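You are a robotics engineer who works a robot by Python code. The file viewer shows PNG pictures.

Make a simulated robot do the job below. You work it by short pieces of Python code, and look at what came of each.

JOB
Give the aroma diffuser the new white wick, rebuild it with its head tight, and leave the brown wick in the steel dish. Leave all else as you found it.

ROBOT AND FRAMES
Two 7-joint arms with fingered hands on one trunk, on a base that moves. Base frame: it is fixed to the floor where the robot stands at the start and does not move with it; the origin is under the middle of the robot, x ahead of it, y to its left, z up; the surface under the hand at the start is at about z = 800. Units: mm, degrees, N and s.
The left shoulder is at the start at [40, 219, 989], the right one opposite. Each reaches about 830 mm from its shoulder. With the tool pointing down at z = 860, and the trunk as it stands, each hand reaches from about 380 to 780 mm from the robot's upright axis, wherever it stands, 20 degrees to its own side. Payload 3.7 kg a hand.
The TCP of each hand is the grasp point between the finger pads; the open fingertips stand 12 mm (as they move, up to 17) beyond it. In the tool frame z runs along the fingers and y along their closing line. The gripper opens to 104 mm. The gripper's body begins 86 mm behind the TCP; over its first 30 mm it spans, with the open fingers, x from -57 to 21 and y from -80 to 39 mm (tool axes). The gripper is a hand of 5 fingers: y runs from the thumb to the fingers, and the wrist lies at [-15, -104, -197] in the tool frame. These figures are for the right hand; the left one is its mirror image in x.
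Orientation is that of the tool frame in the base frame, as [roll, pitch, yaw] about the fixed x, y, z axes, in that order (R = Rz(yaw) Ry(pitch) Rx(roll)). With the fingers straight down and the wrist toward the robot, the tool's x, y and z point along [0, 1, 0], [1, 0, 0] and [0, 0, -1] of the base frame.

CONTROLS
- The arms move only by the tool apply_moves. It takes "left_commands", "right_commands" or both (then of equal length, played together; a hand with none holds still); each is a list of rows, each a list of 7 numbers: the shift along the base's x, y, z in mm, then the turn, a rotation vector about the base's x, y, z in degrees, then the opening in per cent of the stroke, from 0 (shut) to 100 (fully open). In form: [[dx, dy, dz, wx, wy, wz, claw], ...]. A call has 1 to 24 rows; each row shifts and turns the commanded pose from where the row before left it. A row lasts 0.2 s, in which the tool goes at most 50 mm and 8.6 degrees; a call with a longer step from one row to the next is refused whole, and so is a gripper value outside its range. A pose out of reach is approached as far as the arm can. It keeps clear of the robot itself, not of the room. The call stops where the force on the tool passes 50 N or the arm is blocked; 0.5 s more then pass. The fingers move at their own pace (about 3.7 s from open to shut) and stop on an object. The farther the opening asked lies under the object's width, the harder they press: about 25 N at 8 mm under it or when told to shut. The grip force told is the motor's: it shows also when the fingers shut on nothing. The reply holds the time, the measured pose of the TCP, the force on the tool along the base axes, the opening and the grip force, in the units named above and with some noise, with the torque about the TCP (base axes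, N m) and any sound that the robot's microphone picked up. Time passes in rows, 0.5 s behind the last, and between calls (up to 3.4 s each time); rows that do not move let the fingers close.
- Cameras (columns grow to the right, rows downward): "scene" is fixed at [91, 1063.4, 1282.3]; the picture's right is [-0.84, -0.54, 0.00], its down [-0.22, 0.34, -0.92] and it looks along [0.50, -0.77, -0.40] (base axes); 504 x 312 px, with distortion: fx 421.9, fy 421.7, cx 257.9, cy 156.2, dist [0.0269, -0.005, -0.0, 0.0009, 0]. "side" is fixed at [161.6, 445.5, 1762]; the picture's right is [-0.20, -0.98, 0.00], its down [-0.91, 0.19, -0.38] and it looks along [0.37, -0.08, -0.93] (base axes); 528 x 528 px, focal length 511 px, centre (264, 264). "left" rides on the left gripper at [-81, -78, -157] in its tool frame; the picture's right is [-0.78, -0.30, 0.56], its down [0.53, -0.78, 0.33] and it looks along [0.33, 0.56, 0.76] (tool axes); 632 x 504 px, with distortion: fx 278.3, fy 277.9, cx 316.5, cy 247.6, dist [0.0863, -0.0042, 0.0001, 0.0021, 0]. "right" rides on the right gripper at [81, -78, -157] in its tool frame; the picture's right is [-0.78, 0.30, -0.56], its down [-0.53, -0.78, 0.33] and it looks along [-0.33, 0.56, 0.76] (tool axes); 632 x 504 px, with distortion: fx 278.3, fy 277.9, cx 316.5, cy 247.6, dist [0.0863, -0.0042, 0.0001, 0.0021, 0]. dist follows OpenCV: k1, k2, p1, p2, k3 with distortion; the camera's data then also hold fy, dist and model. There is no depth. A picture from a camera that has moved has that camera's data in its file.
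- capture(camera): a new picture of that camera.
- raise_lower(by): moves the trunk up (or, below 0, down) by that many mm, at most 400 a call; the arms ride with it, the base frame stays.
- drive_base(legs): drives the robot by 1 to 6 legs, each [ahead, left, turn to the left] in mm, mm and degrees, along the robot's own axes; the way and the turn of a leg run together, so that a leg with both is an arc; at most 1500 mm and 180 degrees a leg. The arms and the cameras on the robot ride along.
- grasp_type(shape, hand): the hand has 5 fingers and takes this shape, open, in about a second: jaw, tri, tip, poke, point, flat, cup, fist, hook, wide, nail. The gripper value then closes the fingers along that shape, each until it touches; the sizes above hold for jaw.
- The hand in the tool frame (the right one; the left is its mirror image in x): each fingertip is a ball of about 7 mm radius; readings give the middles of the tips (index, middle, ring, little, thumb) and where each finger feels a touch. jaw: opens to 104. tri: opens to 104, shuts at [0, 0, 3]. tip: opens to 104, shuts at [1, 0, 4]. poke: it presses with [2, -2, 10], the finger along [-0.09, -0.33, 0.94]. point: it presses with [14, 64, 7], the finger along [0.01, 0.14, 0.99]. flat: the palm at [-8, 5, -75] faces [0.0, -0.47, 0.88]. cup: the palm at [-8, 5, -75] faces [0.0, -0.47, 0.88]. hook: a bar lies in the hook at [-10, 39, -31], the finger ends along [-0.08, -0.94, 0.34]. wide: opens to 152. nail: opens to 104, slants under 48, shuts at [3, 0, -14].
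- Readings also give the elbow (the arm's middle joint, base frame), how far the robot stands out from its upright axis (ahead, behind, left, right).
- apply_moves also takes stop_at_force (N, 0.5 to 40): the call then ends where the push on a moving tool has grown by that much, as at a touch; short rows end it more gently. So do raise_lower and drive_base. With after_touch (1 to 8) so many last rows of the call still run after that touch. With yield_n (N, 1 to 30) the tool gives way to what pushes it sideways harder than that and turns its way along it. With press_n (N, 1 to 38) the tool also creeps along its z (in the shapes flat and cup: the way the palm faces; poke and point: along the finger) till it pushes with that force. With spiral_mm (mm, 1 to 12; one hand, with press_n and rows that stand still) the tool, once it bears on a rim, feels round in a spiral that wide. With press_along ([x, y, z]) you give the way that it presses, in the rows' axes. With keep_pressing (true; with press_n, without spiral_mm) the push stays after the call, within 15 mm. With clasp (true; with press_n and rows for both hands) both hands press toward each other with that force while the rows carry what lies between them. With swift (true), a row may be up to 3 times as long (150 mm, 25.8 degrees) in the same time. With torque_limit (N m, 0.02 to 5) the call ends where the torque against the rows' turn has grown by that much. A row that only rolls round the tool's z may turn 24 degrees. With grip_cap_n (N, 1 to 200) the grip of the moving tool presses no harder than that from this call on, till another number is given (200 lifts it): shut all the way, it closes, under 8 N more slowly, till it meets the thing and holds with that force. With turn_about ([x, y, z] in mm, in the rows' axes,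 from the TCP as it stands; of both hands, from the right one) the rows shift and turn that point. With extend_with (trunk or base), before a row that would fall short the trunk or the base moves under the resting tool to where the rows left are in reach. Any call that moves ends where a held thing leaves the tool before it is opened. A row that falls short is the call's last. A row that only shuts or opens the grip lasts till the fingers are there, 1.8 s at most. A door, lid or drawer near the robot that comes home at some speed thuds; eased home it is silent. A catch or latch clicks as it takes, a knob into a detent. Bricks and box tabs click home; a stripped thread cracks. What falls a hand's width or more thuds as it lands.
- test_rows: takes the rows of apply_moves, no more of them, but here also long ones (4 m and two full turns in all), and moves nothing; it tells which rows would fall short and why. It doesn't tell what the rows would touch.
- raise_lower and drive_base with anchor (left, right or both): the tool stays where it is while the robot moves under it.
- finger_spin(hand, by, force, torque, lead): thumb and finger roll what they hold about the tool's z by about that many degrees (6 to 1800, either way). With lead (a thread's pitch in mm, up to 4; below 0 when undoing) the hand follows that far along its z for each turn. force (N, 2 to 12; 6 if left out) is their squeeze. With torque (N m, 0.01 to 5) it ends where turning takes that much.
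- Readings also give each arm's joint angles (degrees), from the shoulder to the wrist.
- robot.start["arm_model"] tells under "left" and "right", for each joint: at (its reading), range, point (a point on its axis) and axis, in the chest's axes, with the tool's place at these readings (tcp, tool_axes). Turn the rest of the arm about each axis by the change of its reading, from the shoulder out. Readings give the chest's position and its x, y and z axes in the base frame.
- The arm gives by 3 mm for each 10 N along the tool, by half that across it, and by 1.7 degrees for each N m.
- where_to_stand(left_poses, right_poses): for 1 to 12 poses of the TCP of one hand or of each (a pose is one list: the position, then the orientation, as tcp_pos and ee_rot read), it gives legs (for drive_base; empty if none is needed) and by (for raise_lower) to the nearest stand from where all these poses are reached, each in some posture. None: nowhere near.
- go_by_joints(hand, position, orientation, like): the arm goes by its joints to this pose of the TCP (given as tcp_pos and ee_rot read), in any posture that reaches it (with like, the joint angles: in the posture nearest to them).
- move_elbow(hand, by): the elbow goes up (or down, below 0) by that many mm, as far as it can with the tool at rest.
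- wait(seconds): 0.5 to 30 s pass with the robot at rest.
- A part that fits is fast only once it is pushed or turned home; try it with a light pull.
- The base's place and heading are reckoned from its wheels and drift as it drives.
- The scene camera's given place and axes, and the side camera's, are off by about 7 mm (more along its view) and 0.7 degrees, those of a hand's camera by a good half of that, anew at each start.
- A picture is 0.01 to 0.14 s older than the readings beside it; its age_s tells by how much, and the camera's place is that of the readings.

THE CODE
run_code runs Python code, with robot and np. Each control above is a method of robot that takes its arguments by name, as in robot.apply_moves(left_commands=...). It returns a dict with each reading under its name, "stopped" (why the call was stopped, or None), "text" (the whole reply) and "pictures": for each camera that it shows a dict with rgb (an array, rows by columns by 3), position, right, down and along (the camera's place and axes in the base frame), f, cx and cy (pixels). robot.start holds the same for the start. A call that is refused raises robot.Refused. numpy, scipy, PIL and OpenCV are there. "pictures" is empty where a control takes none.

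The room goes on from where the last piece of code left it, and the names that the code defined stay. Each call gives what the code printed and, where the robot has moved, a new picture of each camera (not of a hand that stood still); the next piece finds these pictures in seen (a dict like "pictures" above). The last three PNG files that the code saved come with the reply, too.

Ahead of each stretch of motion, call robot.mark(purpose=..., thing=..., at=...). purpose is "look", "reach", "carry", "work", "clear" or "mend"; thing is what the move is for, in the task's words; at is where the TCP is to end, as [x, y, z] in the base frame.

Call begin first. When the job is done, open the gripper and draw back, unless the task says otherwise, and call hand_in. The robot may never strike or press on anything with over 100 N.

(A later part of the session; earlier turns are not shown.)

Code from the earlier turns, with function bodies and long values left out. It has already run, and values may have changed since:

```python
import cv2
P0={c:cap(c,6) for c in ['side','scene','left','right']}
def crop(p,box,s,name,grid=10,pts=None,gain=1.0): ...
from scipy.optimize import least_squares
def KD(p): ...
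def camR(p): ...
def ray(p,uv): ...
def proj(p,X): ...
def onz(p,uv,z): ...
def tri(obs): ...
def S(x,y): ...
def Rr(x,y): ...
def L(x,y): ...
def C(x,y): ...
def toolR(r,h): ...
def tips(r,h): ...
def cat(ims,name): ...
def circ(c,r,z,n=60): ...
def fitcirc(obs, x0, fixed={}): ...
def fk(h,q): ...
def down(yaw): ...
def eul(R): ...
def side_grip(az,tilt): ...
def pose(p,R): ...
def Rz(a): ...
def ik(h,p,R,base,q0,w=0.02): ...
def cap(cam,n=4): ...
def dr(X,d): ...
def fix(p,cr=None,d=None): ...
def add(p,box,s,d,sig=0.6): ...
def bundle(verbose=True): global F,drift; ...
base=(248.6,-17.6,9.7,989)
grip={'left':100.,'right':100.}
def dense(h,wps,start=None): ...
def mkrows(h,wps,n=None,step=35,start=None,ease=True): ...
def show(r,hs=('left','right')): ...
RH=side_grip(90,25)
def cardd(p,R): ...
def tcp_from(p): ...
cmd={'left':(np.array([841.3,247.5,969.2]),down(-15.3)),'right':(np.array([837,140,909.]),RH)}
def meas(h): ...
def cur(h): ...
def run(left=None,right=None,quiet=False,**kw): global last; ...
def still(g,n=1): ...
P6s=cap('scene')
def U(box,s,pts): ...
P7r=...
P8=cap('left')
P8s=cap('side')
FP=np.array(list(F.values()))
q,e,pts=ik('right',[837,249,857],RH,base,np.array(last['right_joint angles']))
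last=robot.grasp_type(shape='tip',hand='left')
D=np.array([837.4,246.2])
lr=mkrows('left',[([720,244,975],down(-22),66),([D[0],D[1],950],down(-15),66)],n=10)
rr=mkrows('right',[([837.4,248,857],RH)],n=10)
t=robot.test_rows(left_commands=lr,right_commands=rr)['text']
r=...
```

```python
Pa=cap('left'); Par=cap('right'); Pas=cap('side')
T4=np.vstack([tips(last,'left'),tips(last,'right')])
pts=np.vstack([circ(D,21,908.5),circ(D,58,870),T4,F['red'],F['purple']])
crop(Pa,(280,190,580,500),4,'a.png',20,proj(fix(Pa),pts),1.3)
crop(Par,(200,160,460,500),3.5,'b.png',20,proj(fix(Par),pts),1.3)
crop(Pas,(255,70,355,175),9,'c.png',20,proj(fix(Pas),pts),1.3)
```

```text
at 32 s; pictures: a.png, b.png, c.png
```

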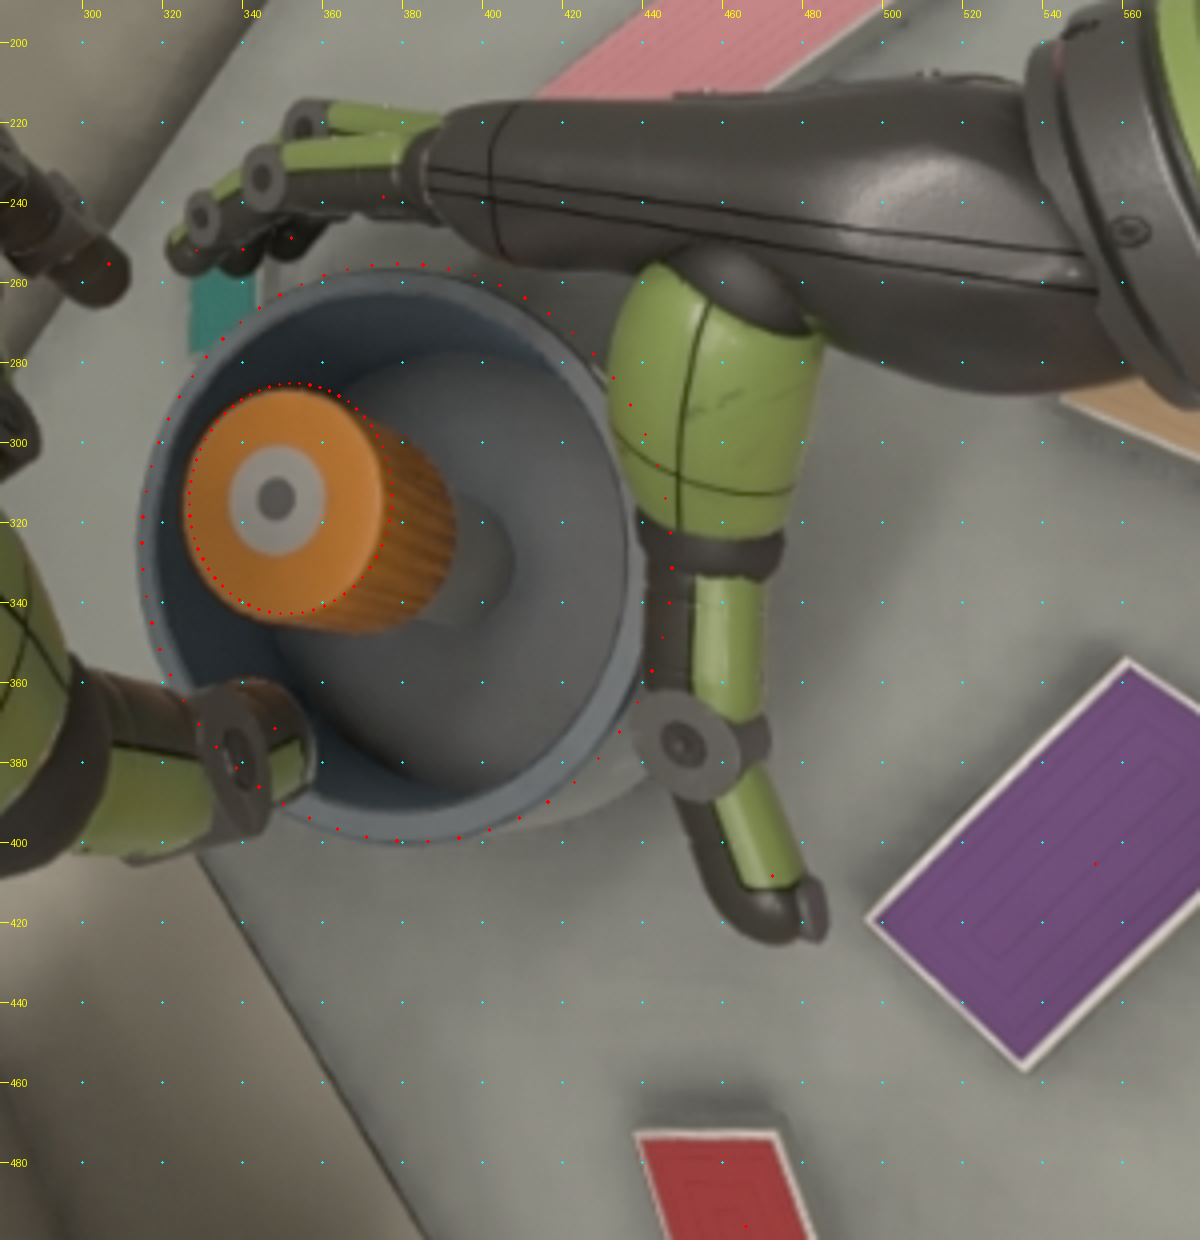

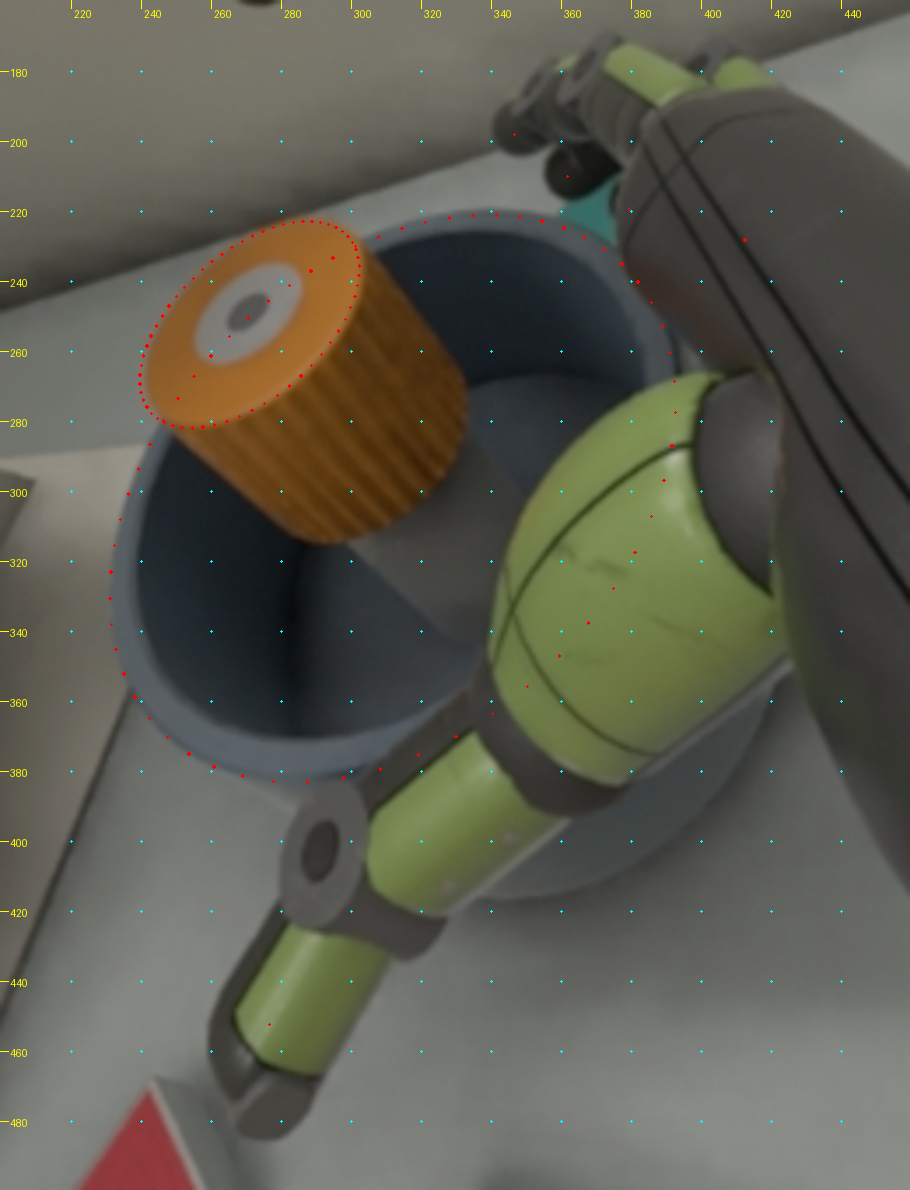

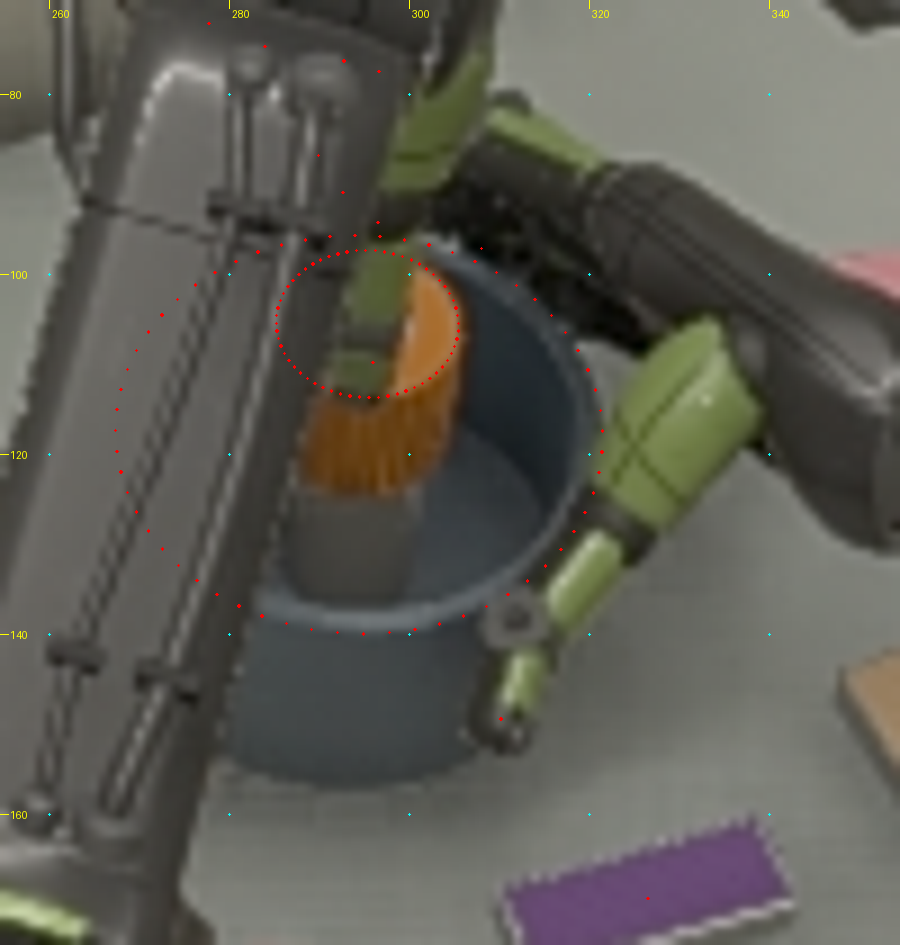

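```python
robot.mark(purpose='work',thing='aroma diffuser tank (steady it)',at=[836.5,245.5,857])
r=run(right=[[-1,-2.5,0,0,0,0,90]]+still(67,1)+still(67,4),grip_cap_n=10)
Pa=cap('left'); 
T4=np.vstack([tips(last,'left'),tips(last,'right')])
pts=np.vstack([circ(D,21,908.5),circ(D,58,870),T4,F['red'],F['purple']])
crop(Pa,(280,190,580,500),4,'a.png',20,proj(fix(Pa),pts),1.3)
```

```text
t 34.2 stopped None {"right joints allow a turn about the tool's z of": [90.0, -90.0]}
right {'tcp_pos': [836.8, 243.3, 858.3], 'ee_rot': [179.9, -65.1, 90.0], 'force': [-0.2, -2.2, 0.7], 'mean force': [-0.55, -2.62, 1.34], 'moment': [-0.01, 0.02, 0.02], 'width': 132.0, 'finger_force': 5.2, 'shape': 'wide', 'fingertips': [[5.4, 63.7, -1.0], [-10.9, 63.5, -0.4], [-26.5, 61.2, 0.2], [-43.1, 57.2, -19.9], [0.9, -80.1, -11.9]], 'touch': [[6.2, 54.2, -19.4], None, [-26.4, 54.7, 0.9], None, [-0.6, -49.8, -30.8]], 'joint angles': [76.2, 11.4, -80.9, 77.4, -149.9, 32.8, -56.8], 'elbow': [634.9, -220.7, 920.1]}
chest [250.0, -19.4, 989.9]
cmd {'right': array([836.4, 245.5, 857. ])}
at 34 s; pictures: scene, right, side, a.png
```

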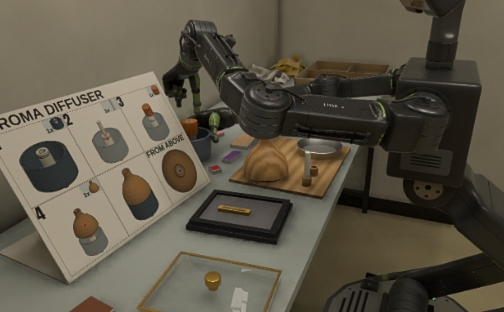

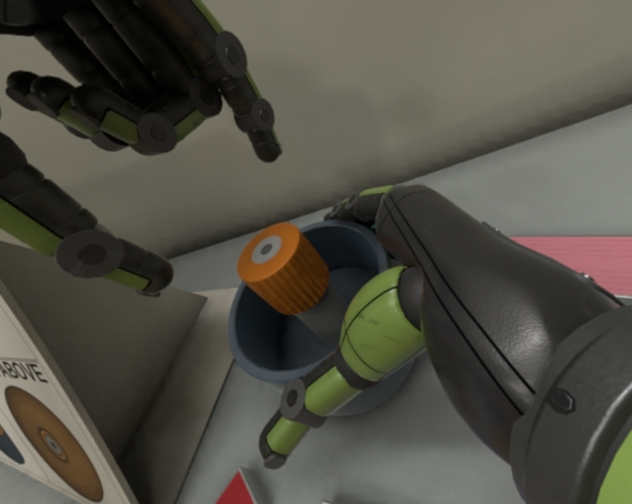

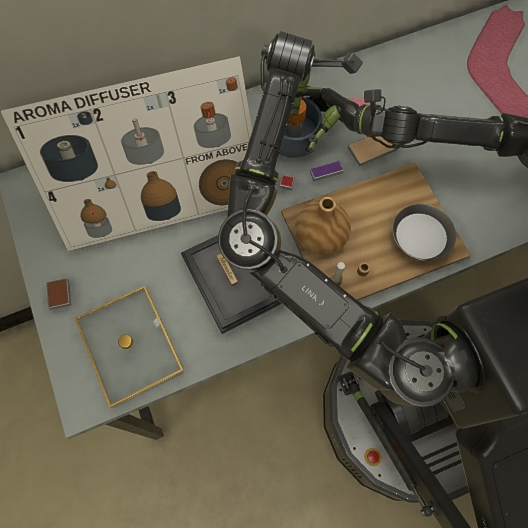

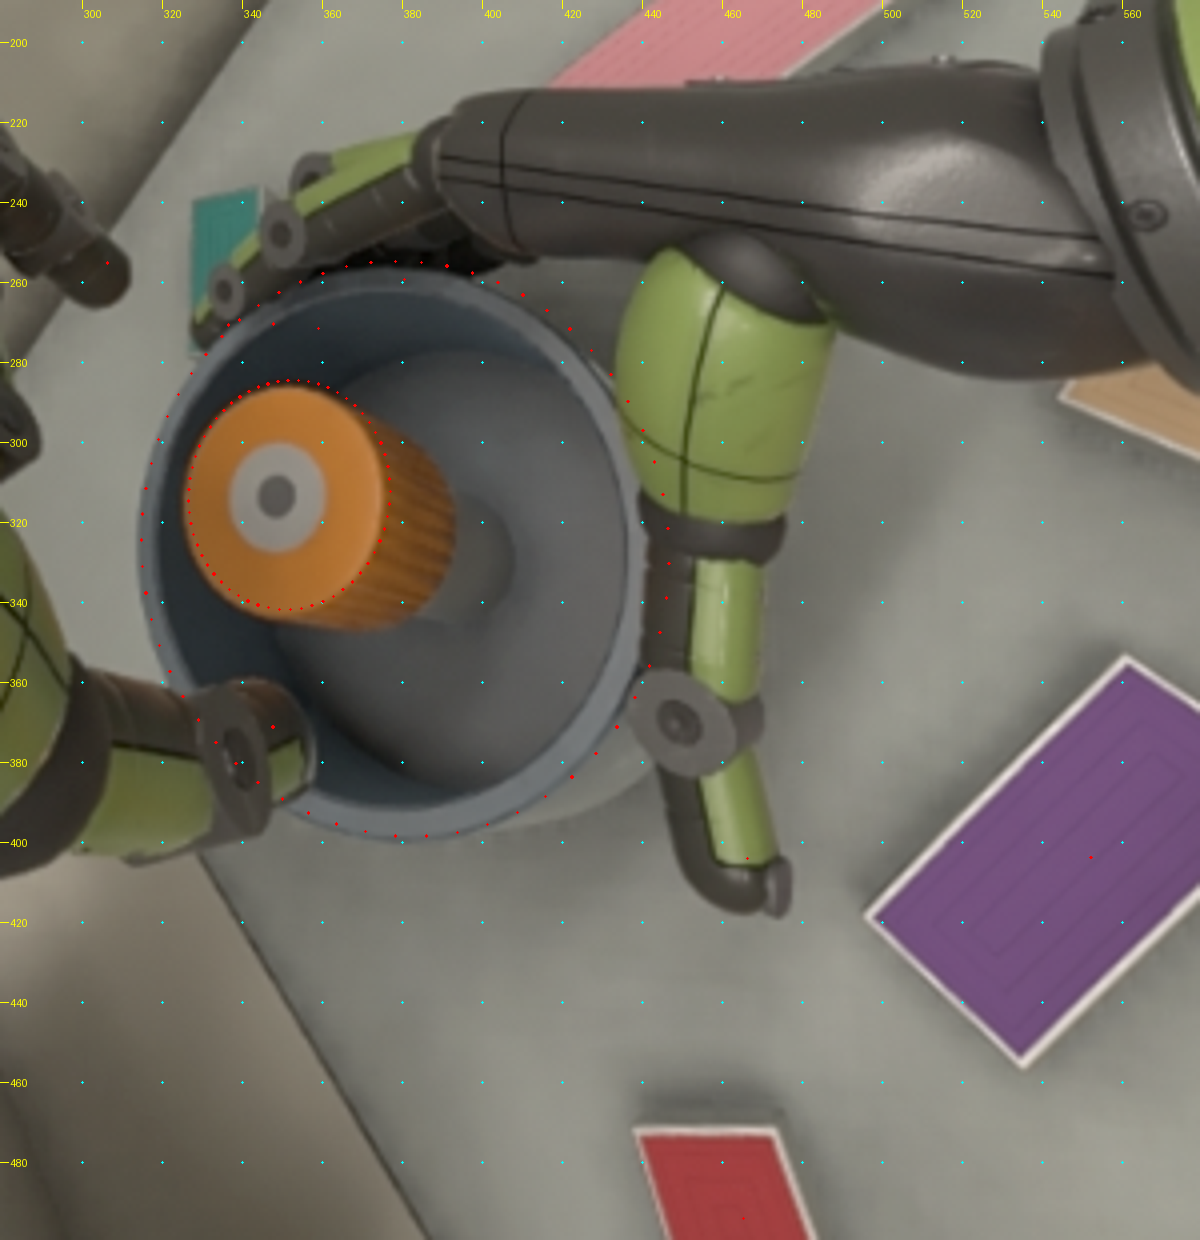

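```python
hl=onz(fix(Pa),U((280,190),4,[(276.5,496)])[0],908.5); print(hl)
H=(hl[:2]+D)/2; print(H)
robot.mark(purpose='reach',thing='diffuser head',at=[H[0],H[1],899])
lr=mkrows('left',[([H[0],H[1],899],down(-15),56)],n=4)+still(56,1)
r=run(left=lr); show(r,['right'])
Pb=cap('left'); Pbr=cap('right')
T4=np.vstack([tips(last,'left'),tips(last,'right')])
pts=np.vstack([circ(H,21,908.5),T4])
crop(Pb,(230,220,430,420),5,'a.png',20,proj(fix(Pb),pts),1.3)
crop(Pbr,(120,140,400,400),4,'b.png',20,proj(fix(Pbr),pts),1.3)
```

```text
[837.59 248.   908.5 ]
[837.49 247.1 ]
t 35.7 stopped None {"left joints allow a turn about the tool's z of": [60.0, -110.0]}
left {'tcp_pos': [836.9, 250.2, 898.9], 'ee_rot': [-179.7, 0.1, 75.1], 'force': [0.0, 0.8, 0.5], 'moment': [0.02, -0.01, 0.01], 'width': 61.0, 'finger_force': 0.0, 'shape': 'tip', 'fingertips': [[0.1, 35.3, 4.5], [8.8, -3.7, -47.2], [25.7, -7.5, -54.6], [35.9, -7.7, -62.3], [-0.5, -37.9, 3.5]], 'joint angles': [94.2, 35.7, -76.5, 75.7, 79.5, -70.8, 16.1], 'elbow': [484.7, 414.5, 1015.7]}
chest [249.7, -18.3, 989.6]
cmd {'left': array([837.49, 247.1 , 899.  ])}
t 35.7 stopped None {"left joints allow a turn about the tool's z of": [60.0, -110.0]}
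right {'tcp_pos': [836.7, 243.4, 858.3], 'ee_rot': [179.9, -65.1, 90.1], 'force': [0.4, -3.1, 0.1], 'moment': [-0.01, 0.01, -0.04], 'width': 132.6, 'finger_force': 4.7, 'shape': 'wide', 'fingertips': [[5.4, 63.7, -1.0], [-10.9, 63.5, -0.4], [-27.5, 61.6, 0.1], [-43.1, 57.2, -19.9], [0.9, -80.1, -11.9]], 'touch': [[6.3, 53.3, -19.1], None, [-27.7, 54.8, 0.6], None, [0.4, -49.5, -30.9]], 'joint angles': [76.1, 11.4, -80.9, 77.4, -150.1, 32.6, -56.7], 'elbow': [632.5, -219.5, 920.0]}
chest [249.7, -18.3, 989.6]
at 36 s; pictures: scene, left, side, a.png, b.png
```

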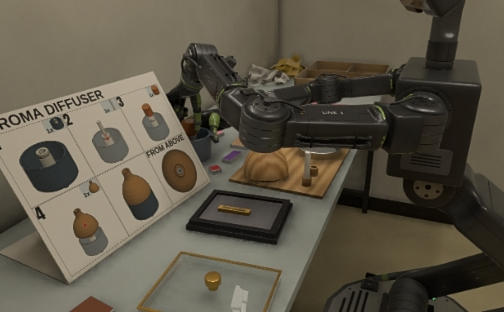

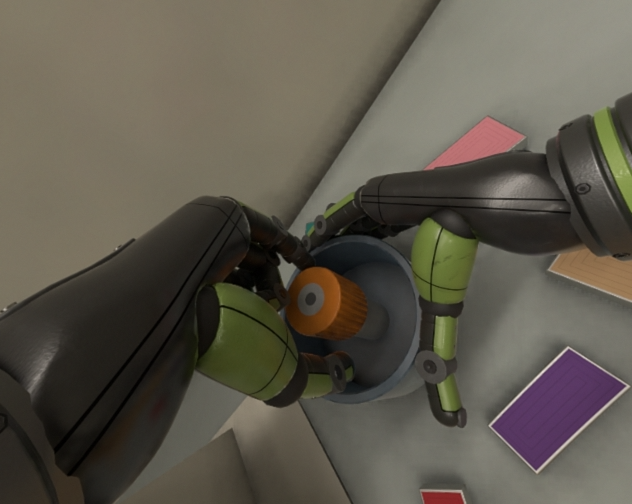

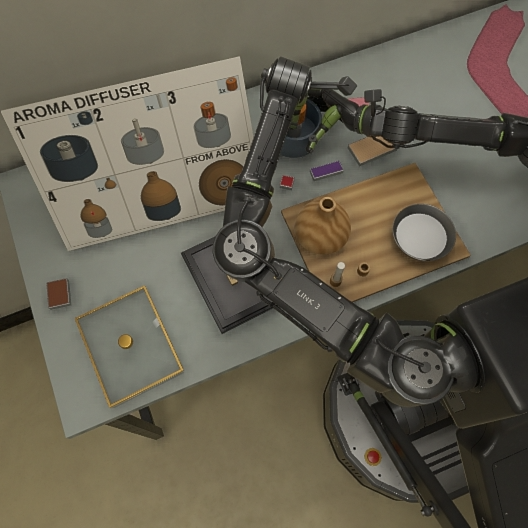

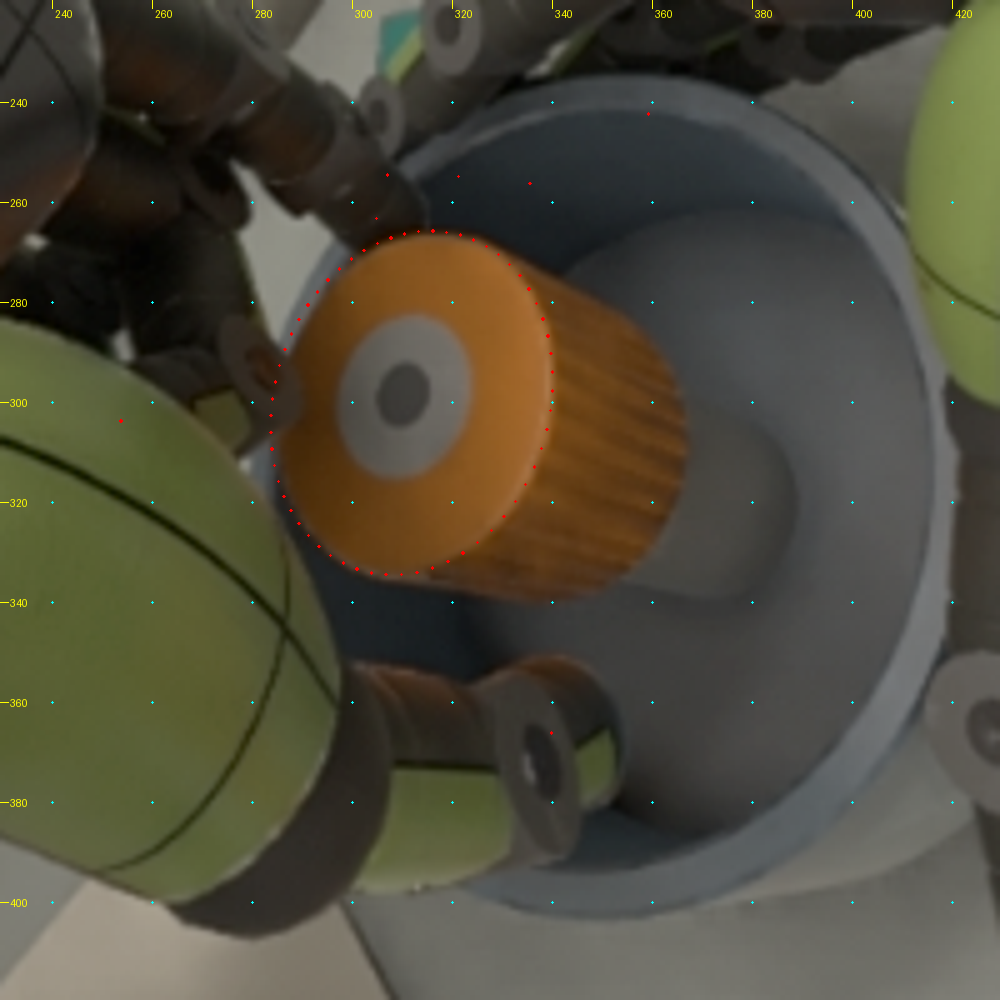

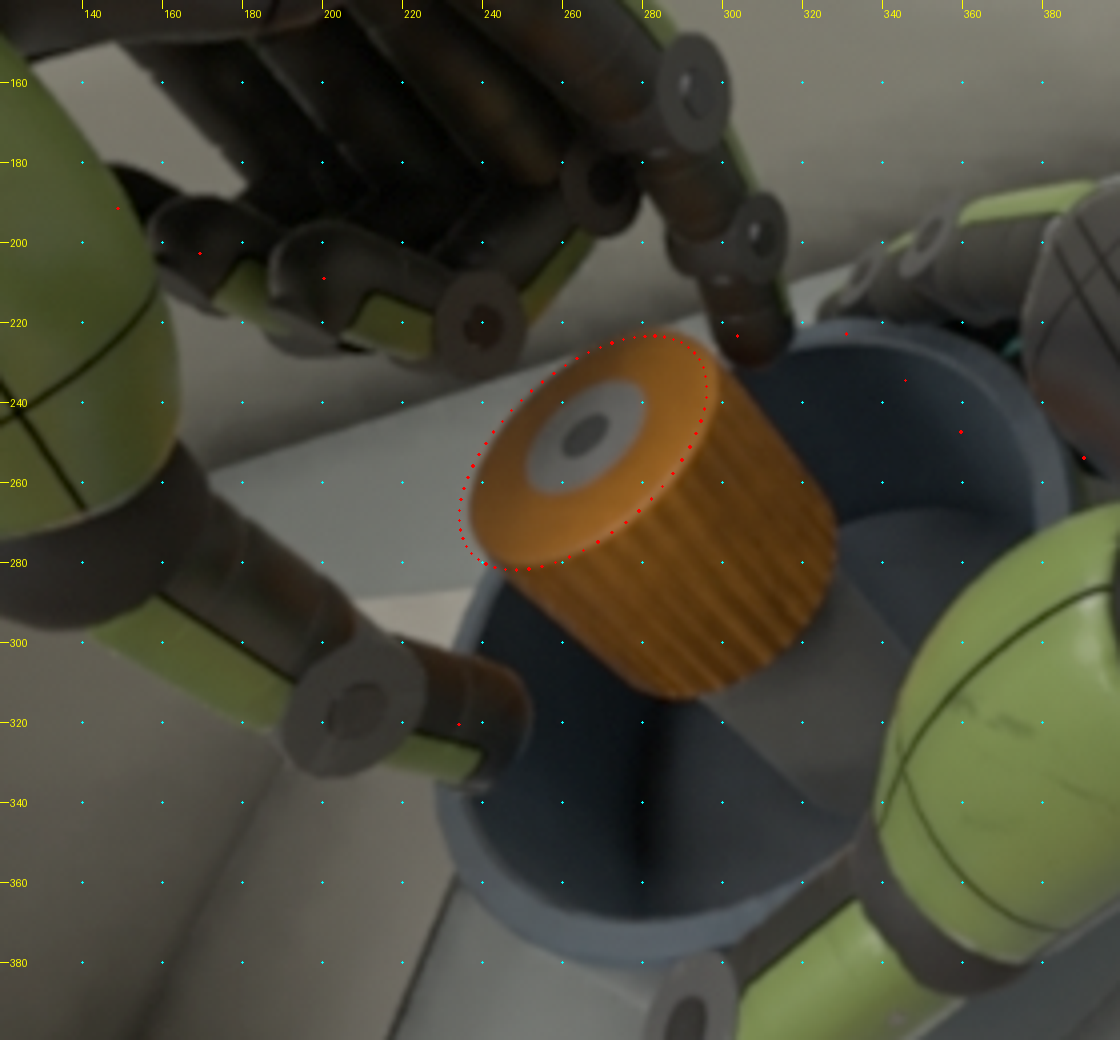

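```python
r=run(left=[[0.3,-0.6,0,0,0,0,46]]+still(46,2))
```

```text
t 37.0 stopped None {"left joints allow a turn about the tool's z of": [60.0, -110.0]}
left {'tcp_pos': [835.9, 248.6, 898.9], 'ee_rot': [-179.6, 0.1, 75.1], 'force': [0.9, -0.2, -0.1], 'mean force': [-0.32, 0.26, -0.07], 'moment': [-0.01, 0.01, -0.02], 'width': 47.8, 'finger_force': 0.0, 'shape': 'tip', 'fingertips': [[0.3, 30.6, 3.9], [8.8, -3.7, -47.2], [25.2, -6.8, -55.9], [35.9, -7.7, -62.3], [-0.5, -32.6, 2.3]], 'joint angles': [94.2, 35.4, -76.5, 75.4, 79.5, -70.8, 16.0], 'elbow': [485.7, 414.9, 1015.5]}
chest [249.8, -18.4, 989.6]
cmd {'left': array([837.79, 246.5 , 899.  ])}
at 37 s; pictures: scene, left, side
```

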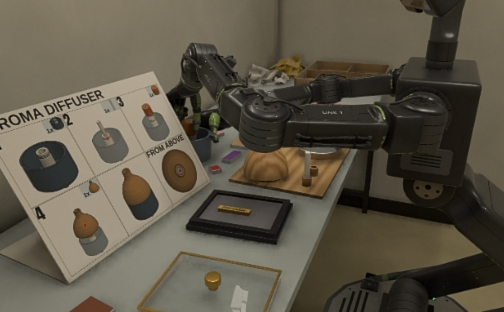

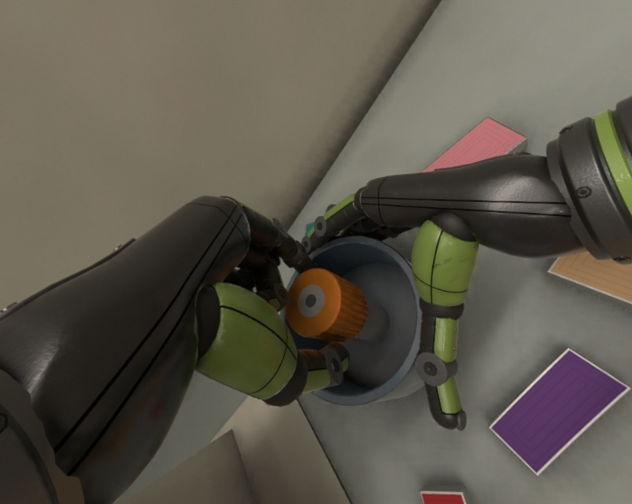

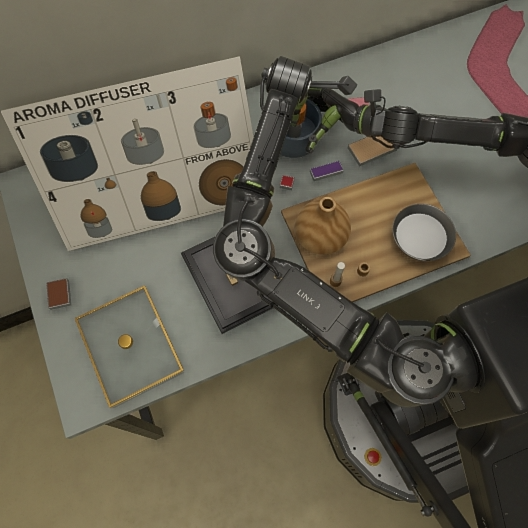

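```python
def tcp_now(h,n=4):
    p=cap(h,n); return tcp_from(p)[0],p
p,_=tcp_now('left'); print(p)
d=np.array([838.3,247.0])-(p[:2]*.7+.3*meas('left')[0][:2]); print(d)
r=run(left=[[d[0],d[1],0,0,0,0,46]],quiet=True)
p,Pc=tcp_now('left'); print(p,r['left_tcp_pos'])
Pcr=cap('right')
robot.mark(purpose='work',thing='diffuser head (unscrew)',at=[838,247,900])
last=r=robot.finger_spin(hand='left',by=-120,force=10,lead=-3)
print(r['text'])
Pd=cap('left'); Pdr=cap('right')
cat([crop(Pcr,(200,190,380,390),3.5,'a.png',20,None,1.4),crop(Pdr,(200,190,380,390),3.5,'a.png',20,None,1.4)],'a.png')
```

```text
[837.75 249.84 898.62]
[ 1.1  -2.47]
[837.32 246.55 898.52] [839.5, 246.6, 897.2]
clock: 58.4
left_tcp_pos: [838.7, 244.1, 898.6]
left_ee_rot: [179.9, -0.3, 134.9]
left_force: [0.3, -0.4, -0.1]
left_mean force: [0.08, 0.24, -0.29]
left_moment: [0.03, -0.01, -0.03]
left_width: 47.2
left_finger_force: 0.0
left_shape: tip
left_fingertips: [[0.3, 30.6, 3.9], [8.6, -4.7, -47.7], [25.6, -8.0, -58.3], [36.5, -7.2, -64.6], [-0.5, -32.6, 2.3]]
left_joint angles: [95.3, 22.2, -78.0, 73.4, 52.9, -100.2, 78.5]
left_elbow: [528.5, 350.6, 1020.1]
right_tcp_pos: [837.3, 243.2, 858.6]
right_ee_rot: [179.6, -65.1, 90.4]
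right_force: [0.9, -2.0, 1.2]
right_mean force: [0.91, -1.28, 1.0]
right_moment: [-0.04, -0.06, 0.01]
right_width: 132.2
right_finger_force: 5.0
right_shape: wide
right_fingertips: [[5.4, 63.0, 0.5], [-10.9, 63.5, -0.4], [-28.3, 59.8, 1.1], [-43.1, 57.2, -19.9], [0.9, -80.1, -11.9]]
right_touch: [[7.0, 53.3, -20.6], -, [-26.9, 55.4, 2.0], -, [-0.7, -49.3, -30.5]]
right_joint angles: [76.2, 11.4, -81.0, 77.4, -149.8, 32.6, -56.9]
right_elbow: [633.4, -219.7, 919.2]
trunk travel left (down, up): [-228.0, 243.0]
robot x, y, heading: [248.5, -23.4, 9.5]
stands out: [703.0, 426.0, 395.0, 330.0]
chest position: [250.0, -18.5, 989.6]
chest axes: [[0.9857, 0.1688, -0.0026], [-0.1688, 0.9857, -0.0004], [0.0025, 0.0009, 1.0]]
fingers rolled: -120.0
strokes: 3
at 58 s; pictures: scene, left, side, a.png
```

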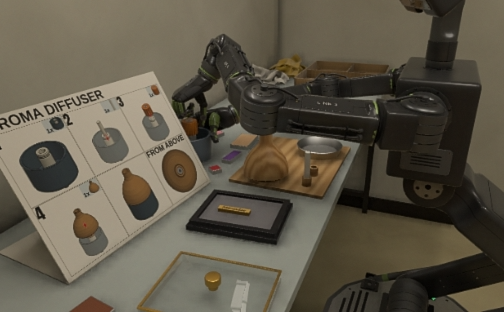

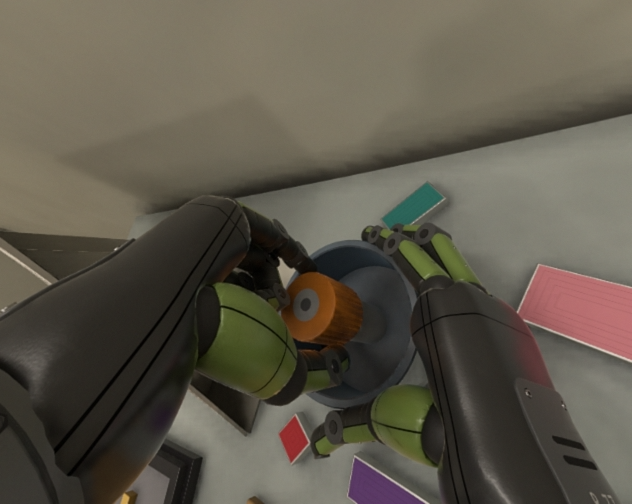

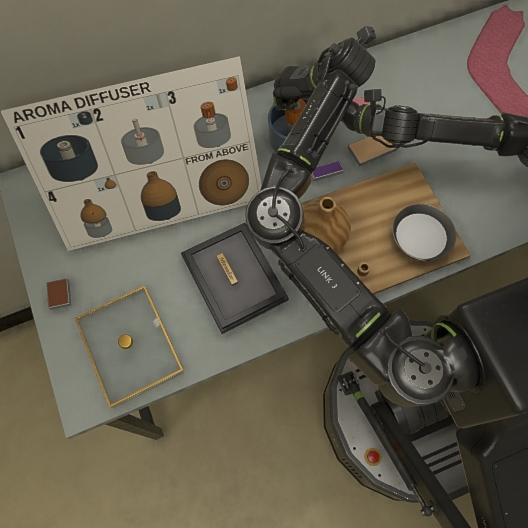

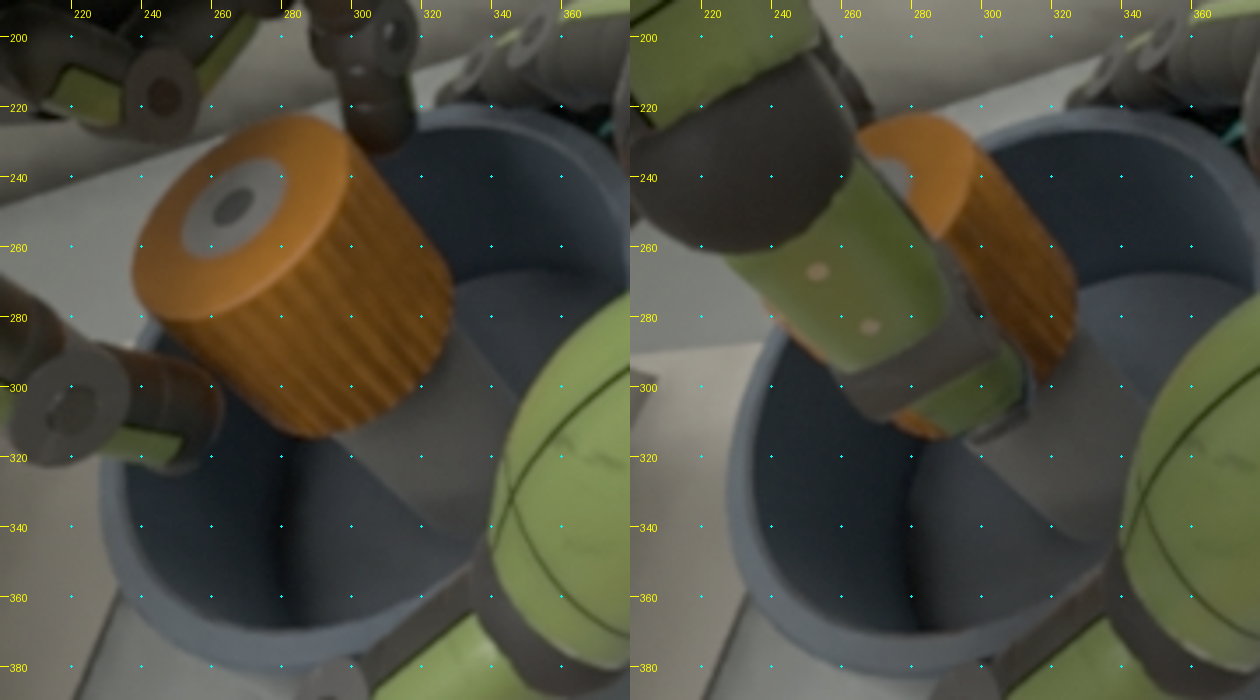

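```python
Pds=cap('side'); Pdc=cap('scene')
def shift(a,b,box):
    A=cv2.cvtColor(a['rgb'][box[1]:box[3],box[0]:box[2]],cv2.COLOR_RGB2GRAY).astype(np.float32);Bb=cv2.cvtColor(b['rgb'][box[1]:box[3],box[0]:box[2]],cv2.COLOR_RGB2GRAY).astype(np.float32)
    W=np.eye(2,3,dtype=np.float32); cc,W=cv2.findTransformECC(A,Bb,W,cv2.MOTION_TRANSLATION); return W[:,2],round(cc,3)
print('card',shift(P0['side'],Pds,(150,55,250,150)),shift(P0['scene'],Pdc,(60,70,160,170)))
def headdot(p,guess):
    a=p['rgb'].astype(float); u,v=[int(round(x)) for x in guess]
    w=a[v-30:v+31,u-30:u+31]; m=((w[...,0]-w[...,2])/(w.sum(2)+1)<0.2).astype(np.uint8)
    n,lab,stt,c=cv2.connectedComponentsWithStats(m); i=lab[30,30]
    return c[i]+[u-30,v-30],stt[i]
for p in (Pb,Pc,Pd):
    uv,s=headdot(p,proj(fix(p),[H[0],H[1],908.5])[0]); print(uv,s,onz(fix(p),uv,908.5),tcp_from(p)[0])
print('right cam: head edge',shift(Pcr,Pdr,(285,218,330,275)),'rim',shift(Pcr,Pdr,(225,330,290,385)),shift(Pcr,Pdr,(330,215,375,245)))
crop(Pd,(230,220,430,420),5,'a.png',20,proj(fix(Pd),np.vstack([circ(H,21,908.5),circ(H,58,870)])),1.3)
crop(Pds,(250,10,430,180),6,'b.png',20,None,1.6)
```

```text
card (array([-0.02,  0.01], dtype=float32), 0.998) (array([-0.01,  0.01], dtype=float32), 0.999)
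[310.39 298.83] [ 18  14  26  32 654] [837.21 247.08 908.5 ] [835.46 249.89 898.11]
[309.27 305.08] [ 19  14  26  33 671] [836.76 246.74 908.5 ] [837.32 246.55 898.52]
[305.55 304.47] [ 15  13  26  32 643] [837.74 249.3  908.5 ] [838.77 245.62 900.17]
right cam: head edge (array([ 7.  , 11.47], dtype=float32), 0.604) rim (array([-0.26,  1.44], dtype=float32), 0.966) (array([-0.29,  0.67], dtype=float32), 0.946)
at 58 s; pictures: a.png, b.png
```

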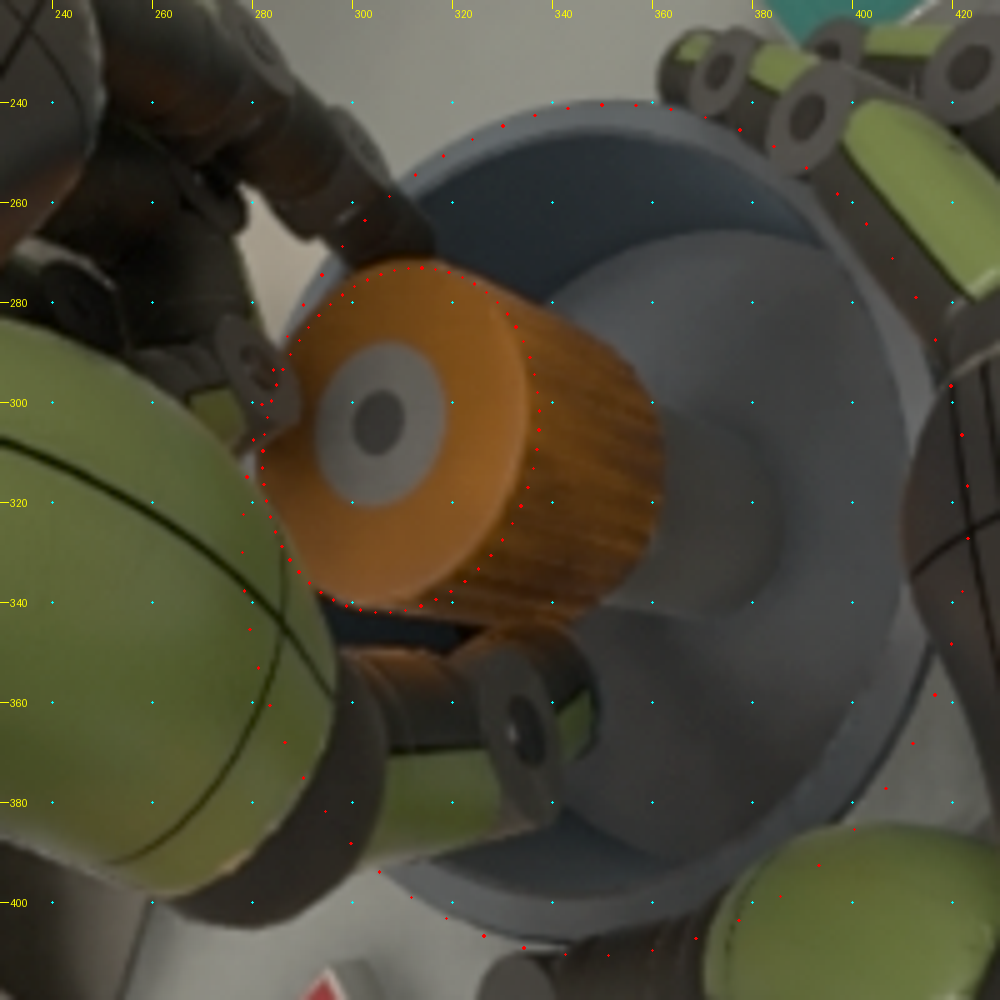

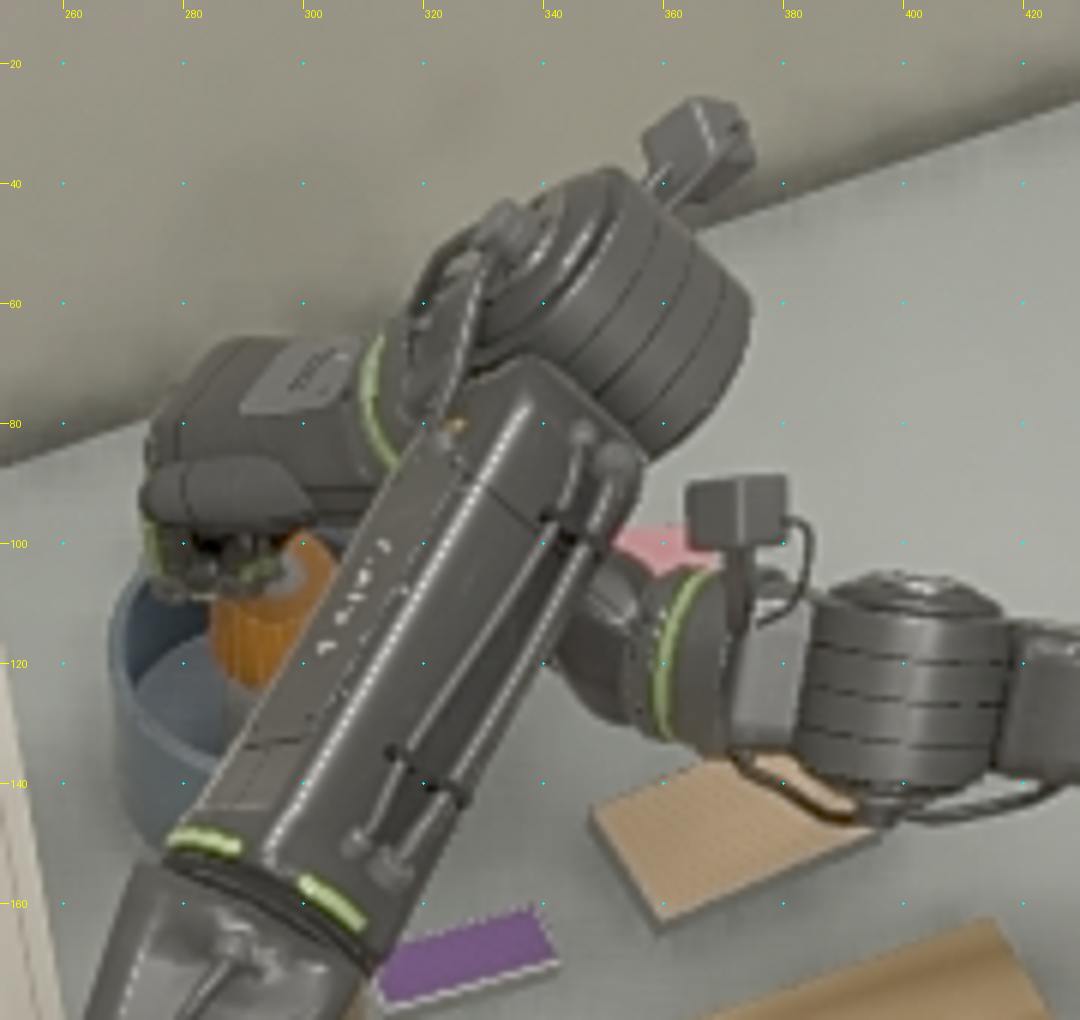

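```python
cmd['left']=(np.array([838.9,244.3,899.8]),down(44.9)); grip['left']=46
def turnrows(deg,g,d=(0,0,0),per=19):
    n=int(np.ceil(abs(deg)/per)); return [[d[0]/n,d[1]/n,d[2]/n,0,0,deg/n,g]]*n
def brief(r,tag=''):
    print(tag,r['clock'],r['stopped'],'tcp',r['left_tcp_pos'],'yaw',round(r['left_ee_rot'][2]-90,1),'F',r.get('left_mean force',r['left_force']),'M',r['left_moment'],'w',r['left_width'],r['left_finger_force'],'touch',[t for t in (r.get('left_touch') or []) if t is not None],'| R',r['right_force'],r['right_moment'],r['right_finger_force'],{k:v for k,v in r.items() if 'sound' in k or 'hear' in k})
def head_tool(p,ztop):
    uv,s=headdot(p,proj(fix(p),[H[0],H[1],ztop])[0]); X=onz(fix(p),uv,ztop); t,R=tcp_from(p); return R.T@(X-t),X,uv
robot.mark(purpose='work',thing='diffuser head (unscrew)',at=[837.7,246.7,901])
rows=[[-1.2,2.4,0,0,0,-4,52]]+turnrows(-76,52)
try: print(robot.test_rows(left_commands=rows)['text'][:60])
except Exception as e: print(e)
r=run(left=rows+still(52),quiet=True); brief(r,'back')
Pe=cap('left'); Per=cap('right'); print(head_tool(Pe,909.5))
cat([crop(Pcr,(200,190,380,390),3.5,'a.png',20,None,1.4),crop(Per,(200,190,380,390),3.5,'a.png',20,None,1.4)],'a.png')
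```

```text
every row is in reach
left fingertips at the last pose, as n
back 60.1 None tcp [836.9, 247.7, 899.6] yaw -34.9 F [0.0, 0.2, -0.4] M [0.0, -0.01, 0.0] w 53.4 0.1 touch [] | R [1.0, -1.3, 1.3] [-0.02, -0.06, 0.03] 4.9 {}
(array([-0.85,  2.45, -9.27]), array([838.32, 247.96, 909.5 ]), array([309.61, 300.13]))
at 60 s; pictures: scene, left, side, a.png
```

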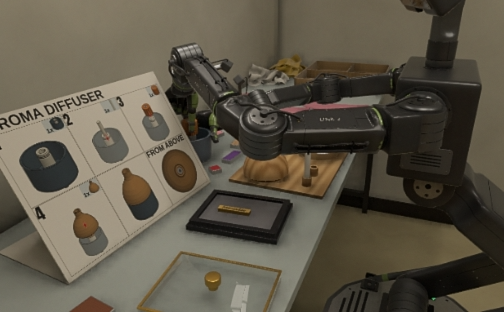

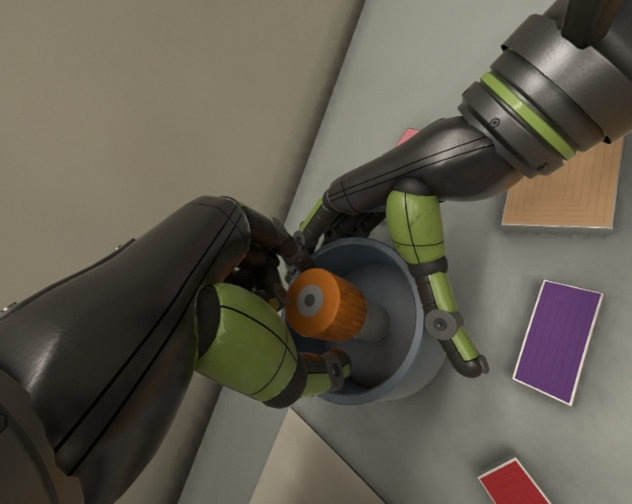

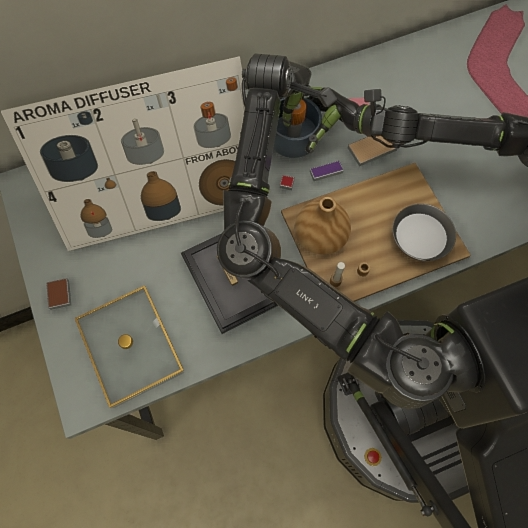

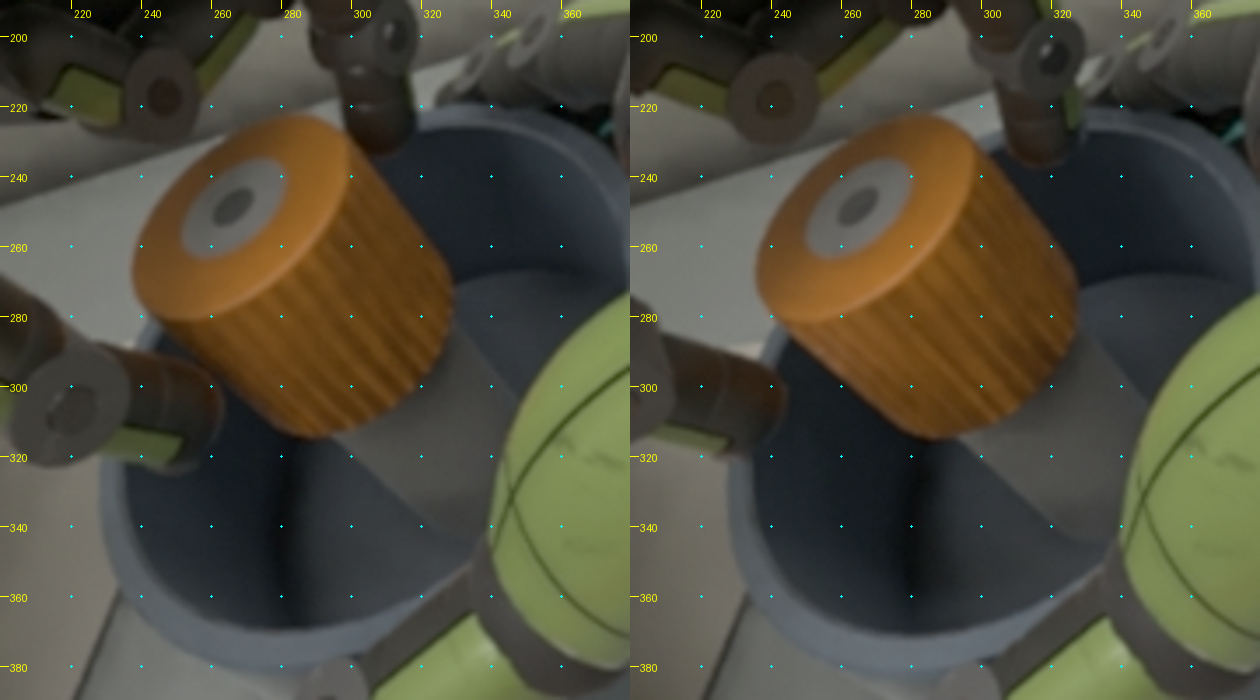

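```python
from scipy.ndimage import map_coordinates, gaussian_filter
def rimfit(p,c0,angs,r0=52.3,z=870,fit_r=False):
    q=fix(p); g=gaussian_filter(np.log(p['rgb'].astype(float).mean(2)+8),0.7); c=np.array(c0[:2],float); r=r0
    for it in range(3):
        pts=[]
        for a in np.radians(angs):
            rs=np.linspace(r-3.5,r+3.5,57); X=np.c_[c[0]+rs*np.cos(a),c[1]+rs*np.sin(a),np.full(57,z)]
            uv=proj(q,X); v=map_coordinates(g,[uv[:,1],uv[:,0]],order=1); d=np.gradient(v); 
            w=np.clip(d-0.5*d.max(),0,None)
            if d.max()>0.004: pts.append((X*w[:,None]).sum(0)[:2]/w.sum())
        pts=np.array(pts)
        s=least_squares(lambda x:np.linalg.norm(pts-x[:2],axis=1)-(x[2] if fit_r else r0),np.r_[c,r][:3 if fit_r else 2],loss='cauchy',f_scale=0.2)
        c=s.x[:2]; r=s.x[2] if fit_r else r0
    return c,r,np.median(np.abs(s.fun))
RA=np.r_[np.arange(-50,25,3),np.arange(105,205,3)]
def head_height(p):
    c,r,e=rimfit(p,D,RA); q=fix(p)
    uv,s=headdot(p,proj(q,[c[0],c[1],910])[0])
    s_=least_squares(lambda z:proj(q,[c[0],c[1],z[0]])[0]-uv,[909.])
    return round(s_.x[0],2),c,round(e,2),s_.fun,s[4]
print(rimfit(Pcr,D,RA,fit_r=True))
for p in (P7r,Par,Pbr,Pcr,Per): print(head_height(p))
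r=run(left=still(30,1)+still(30,1)+turnrows(75,30,(0,0,1.8))+still(30,2),grip_cap_n=10,quiet=True); brief(r,'turn')
```

```text
(array([838.53, 246.26]), np.float64(52.78610558357896), np.float64(0.14801832345328947))
(np.float64(908.66), array([837.34, 245.34]), np.float64(0.17), array([ 0.1 , -0.14]), np.int32(249))
(np.float64(909.06), array([837.64, 245.75]), np.float64(0.36), array([-0.24,  0.23]), np.int32(575))
(np.float64(909.51), array([838.43, 245.31]), np.float64(0.46), array([ 0.49, -0.46]), np.int32(551))
(np.float64(909.1), array([838.15, 246.06]), np.float64(0.61), array([-0.43,  0.41]), np.int32(550))
(np.float64(910.21), array([838.09, 246.  ]), np.float64(0.47), array([-0.28,  0.27]), np.int32(566))
turn 62.9 None tcp [835.2, 248.2, 900.7] yaw 40.0 F [-1.49, -0.45, -1.41] M [-0.01, -0.01, -0.02] w 35.3 9.5 touch [[-1.1, 20.3, 4.0], [-0.4, -21.3, 3.4]] | R [2.2, -2.0, 0.8] [-0.01, -0.04, -0.04] 5.2 {}
at 63 s; pictures: scene, left, side
```

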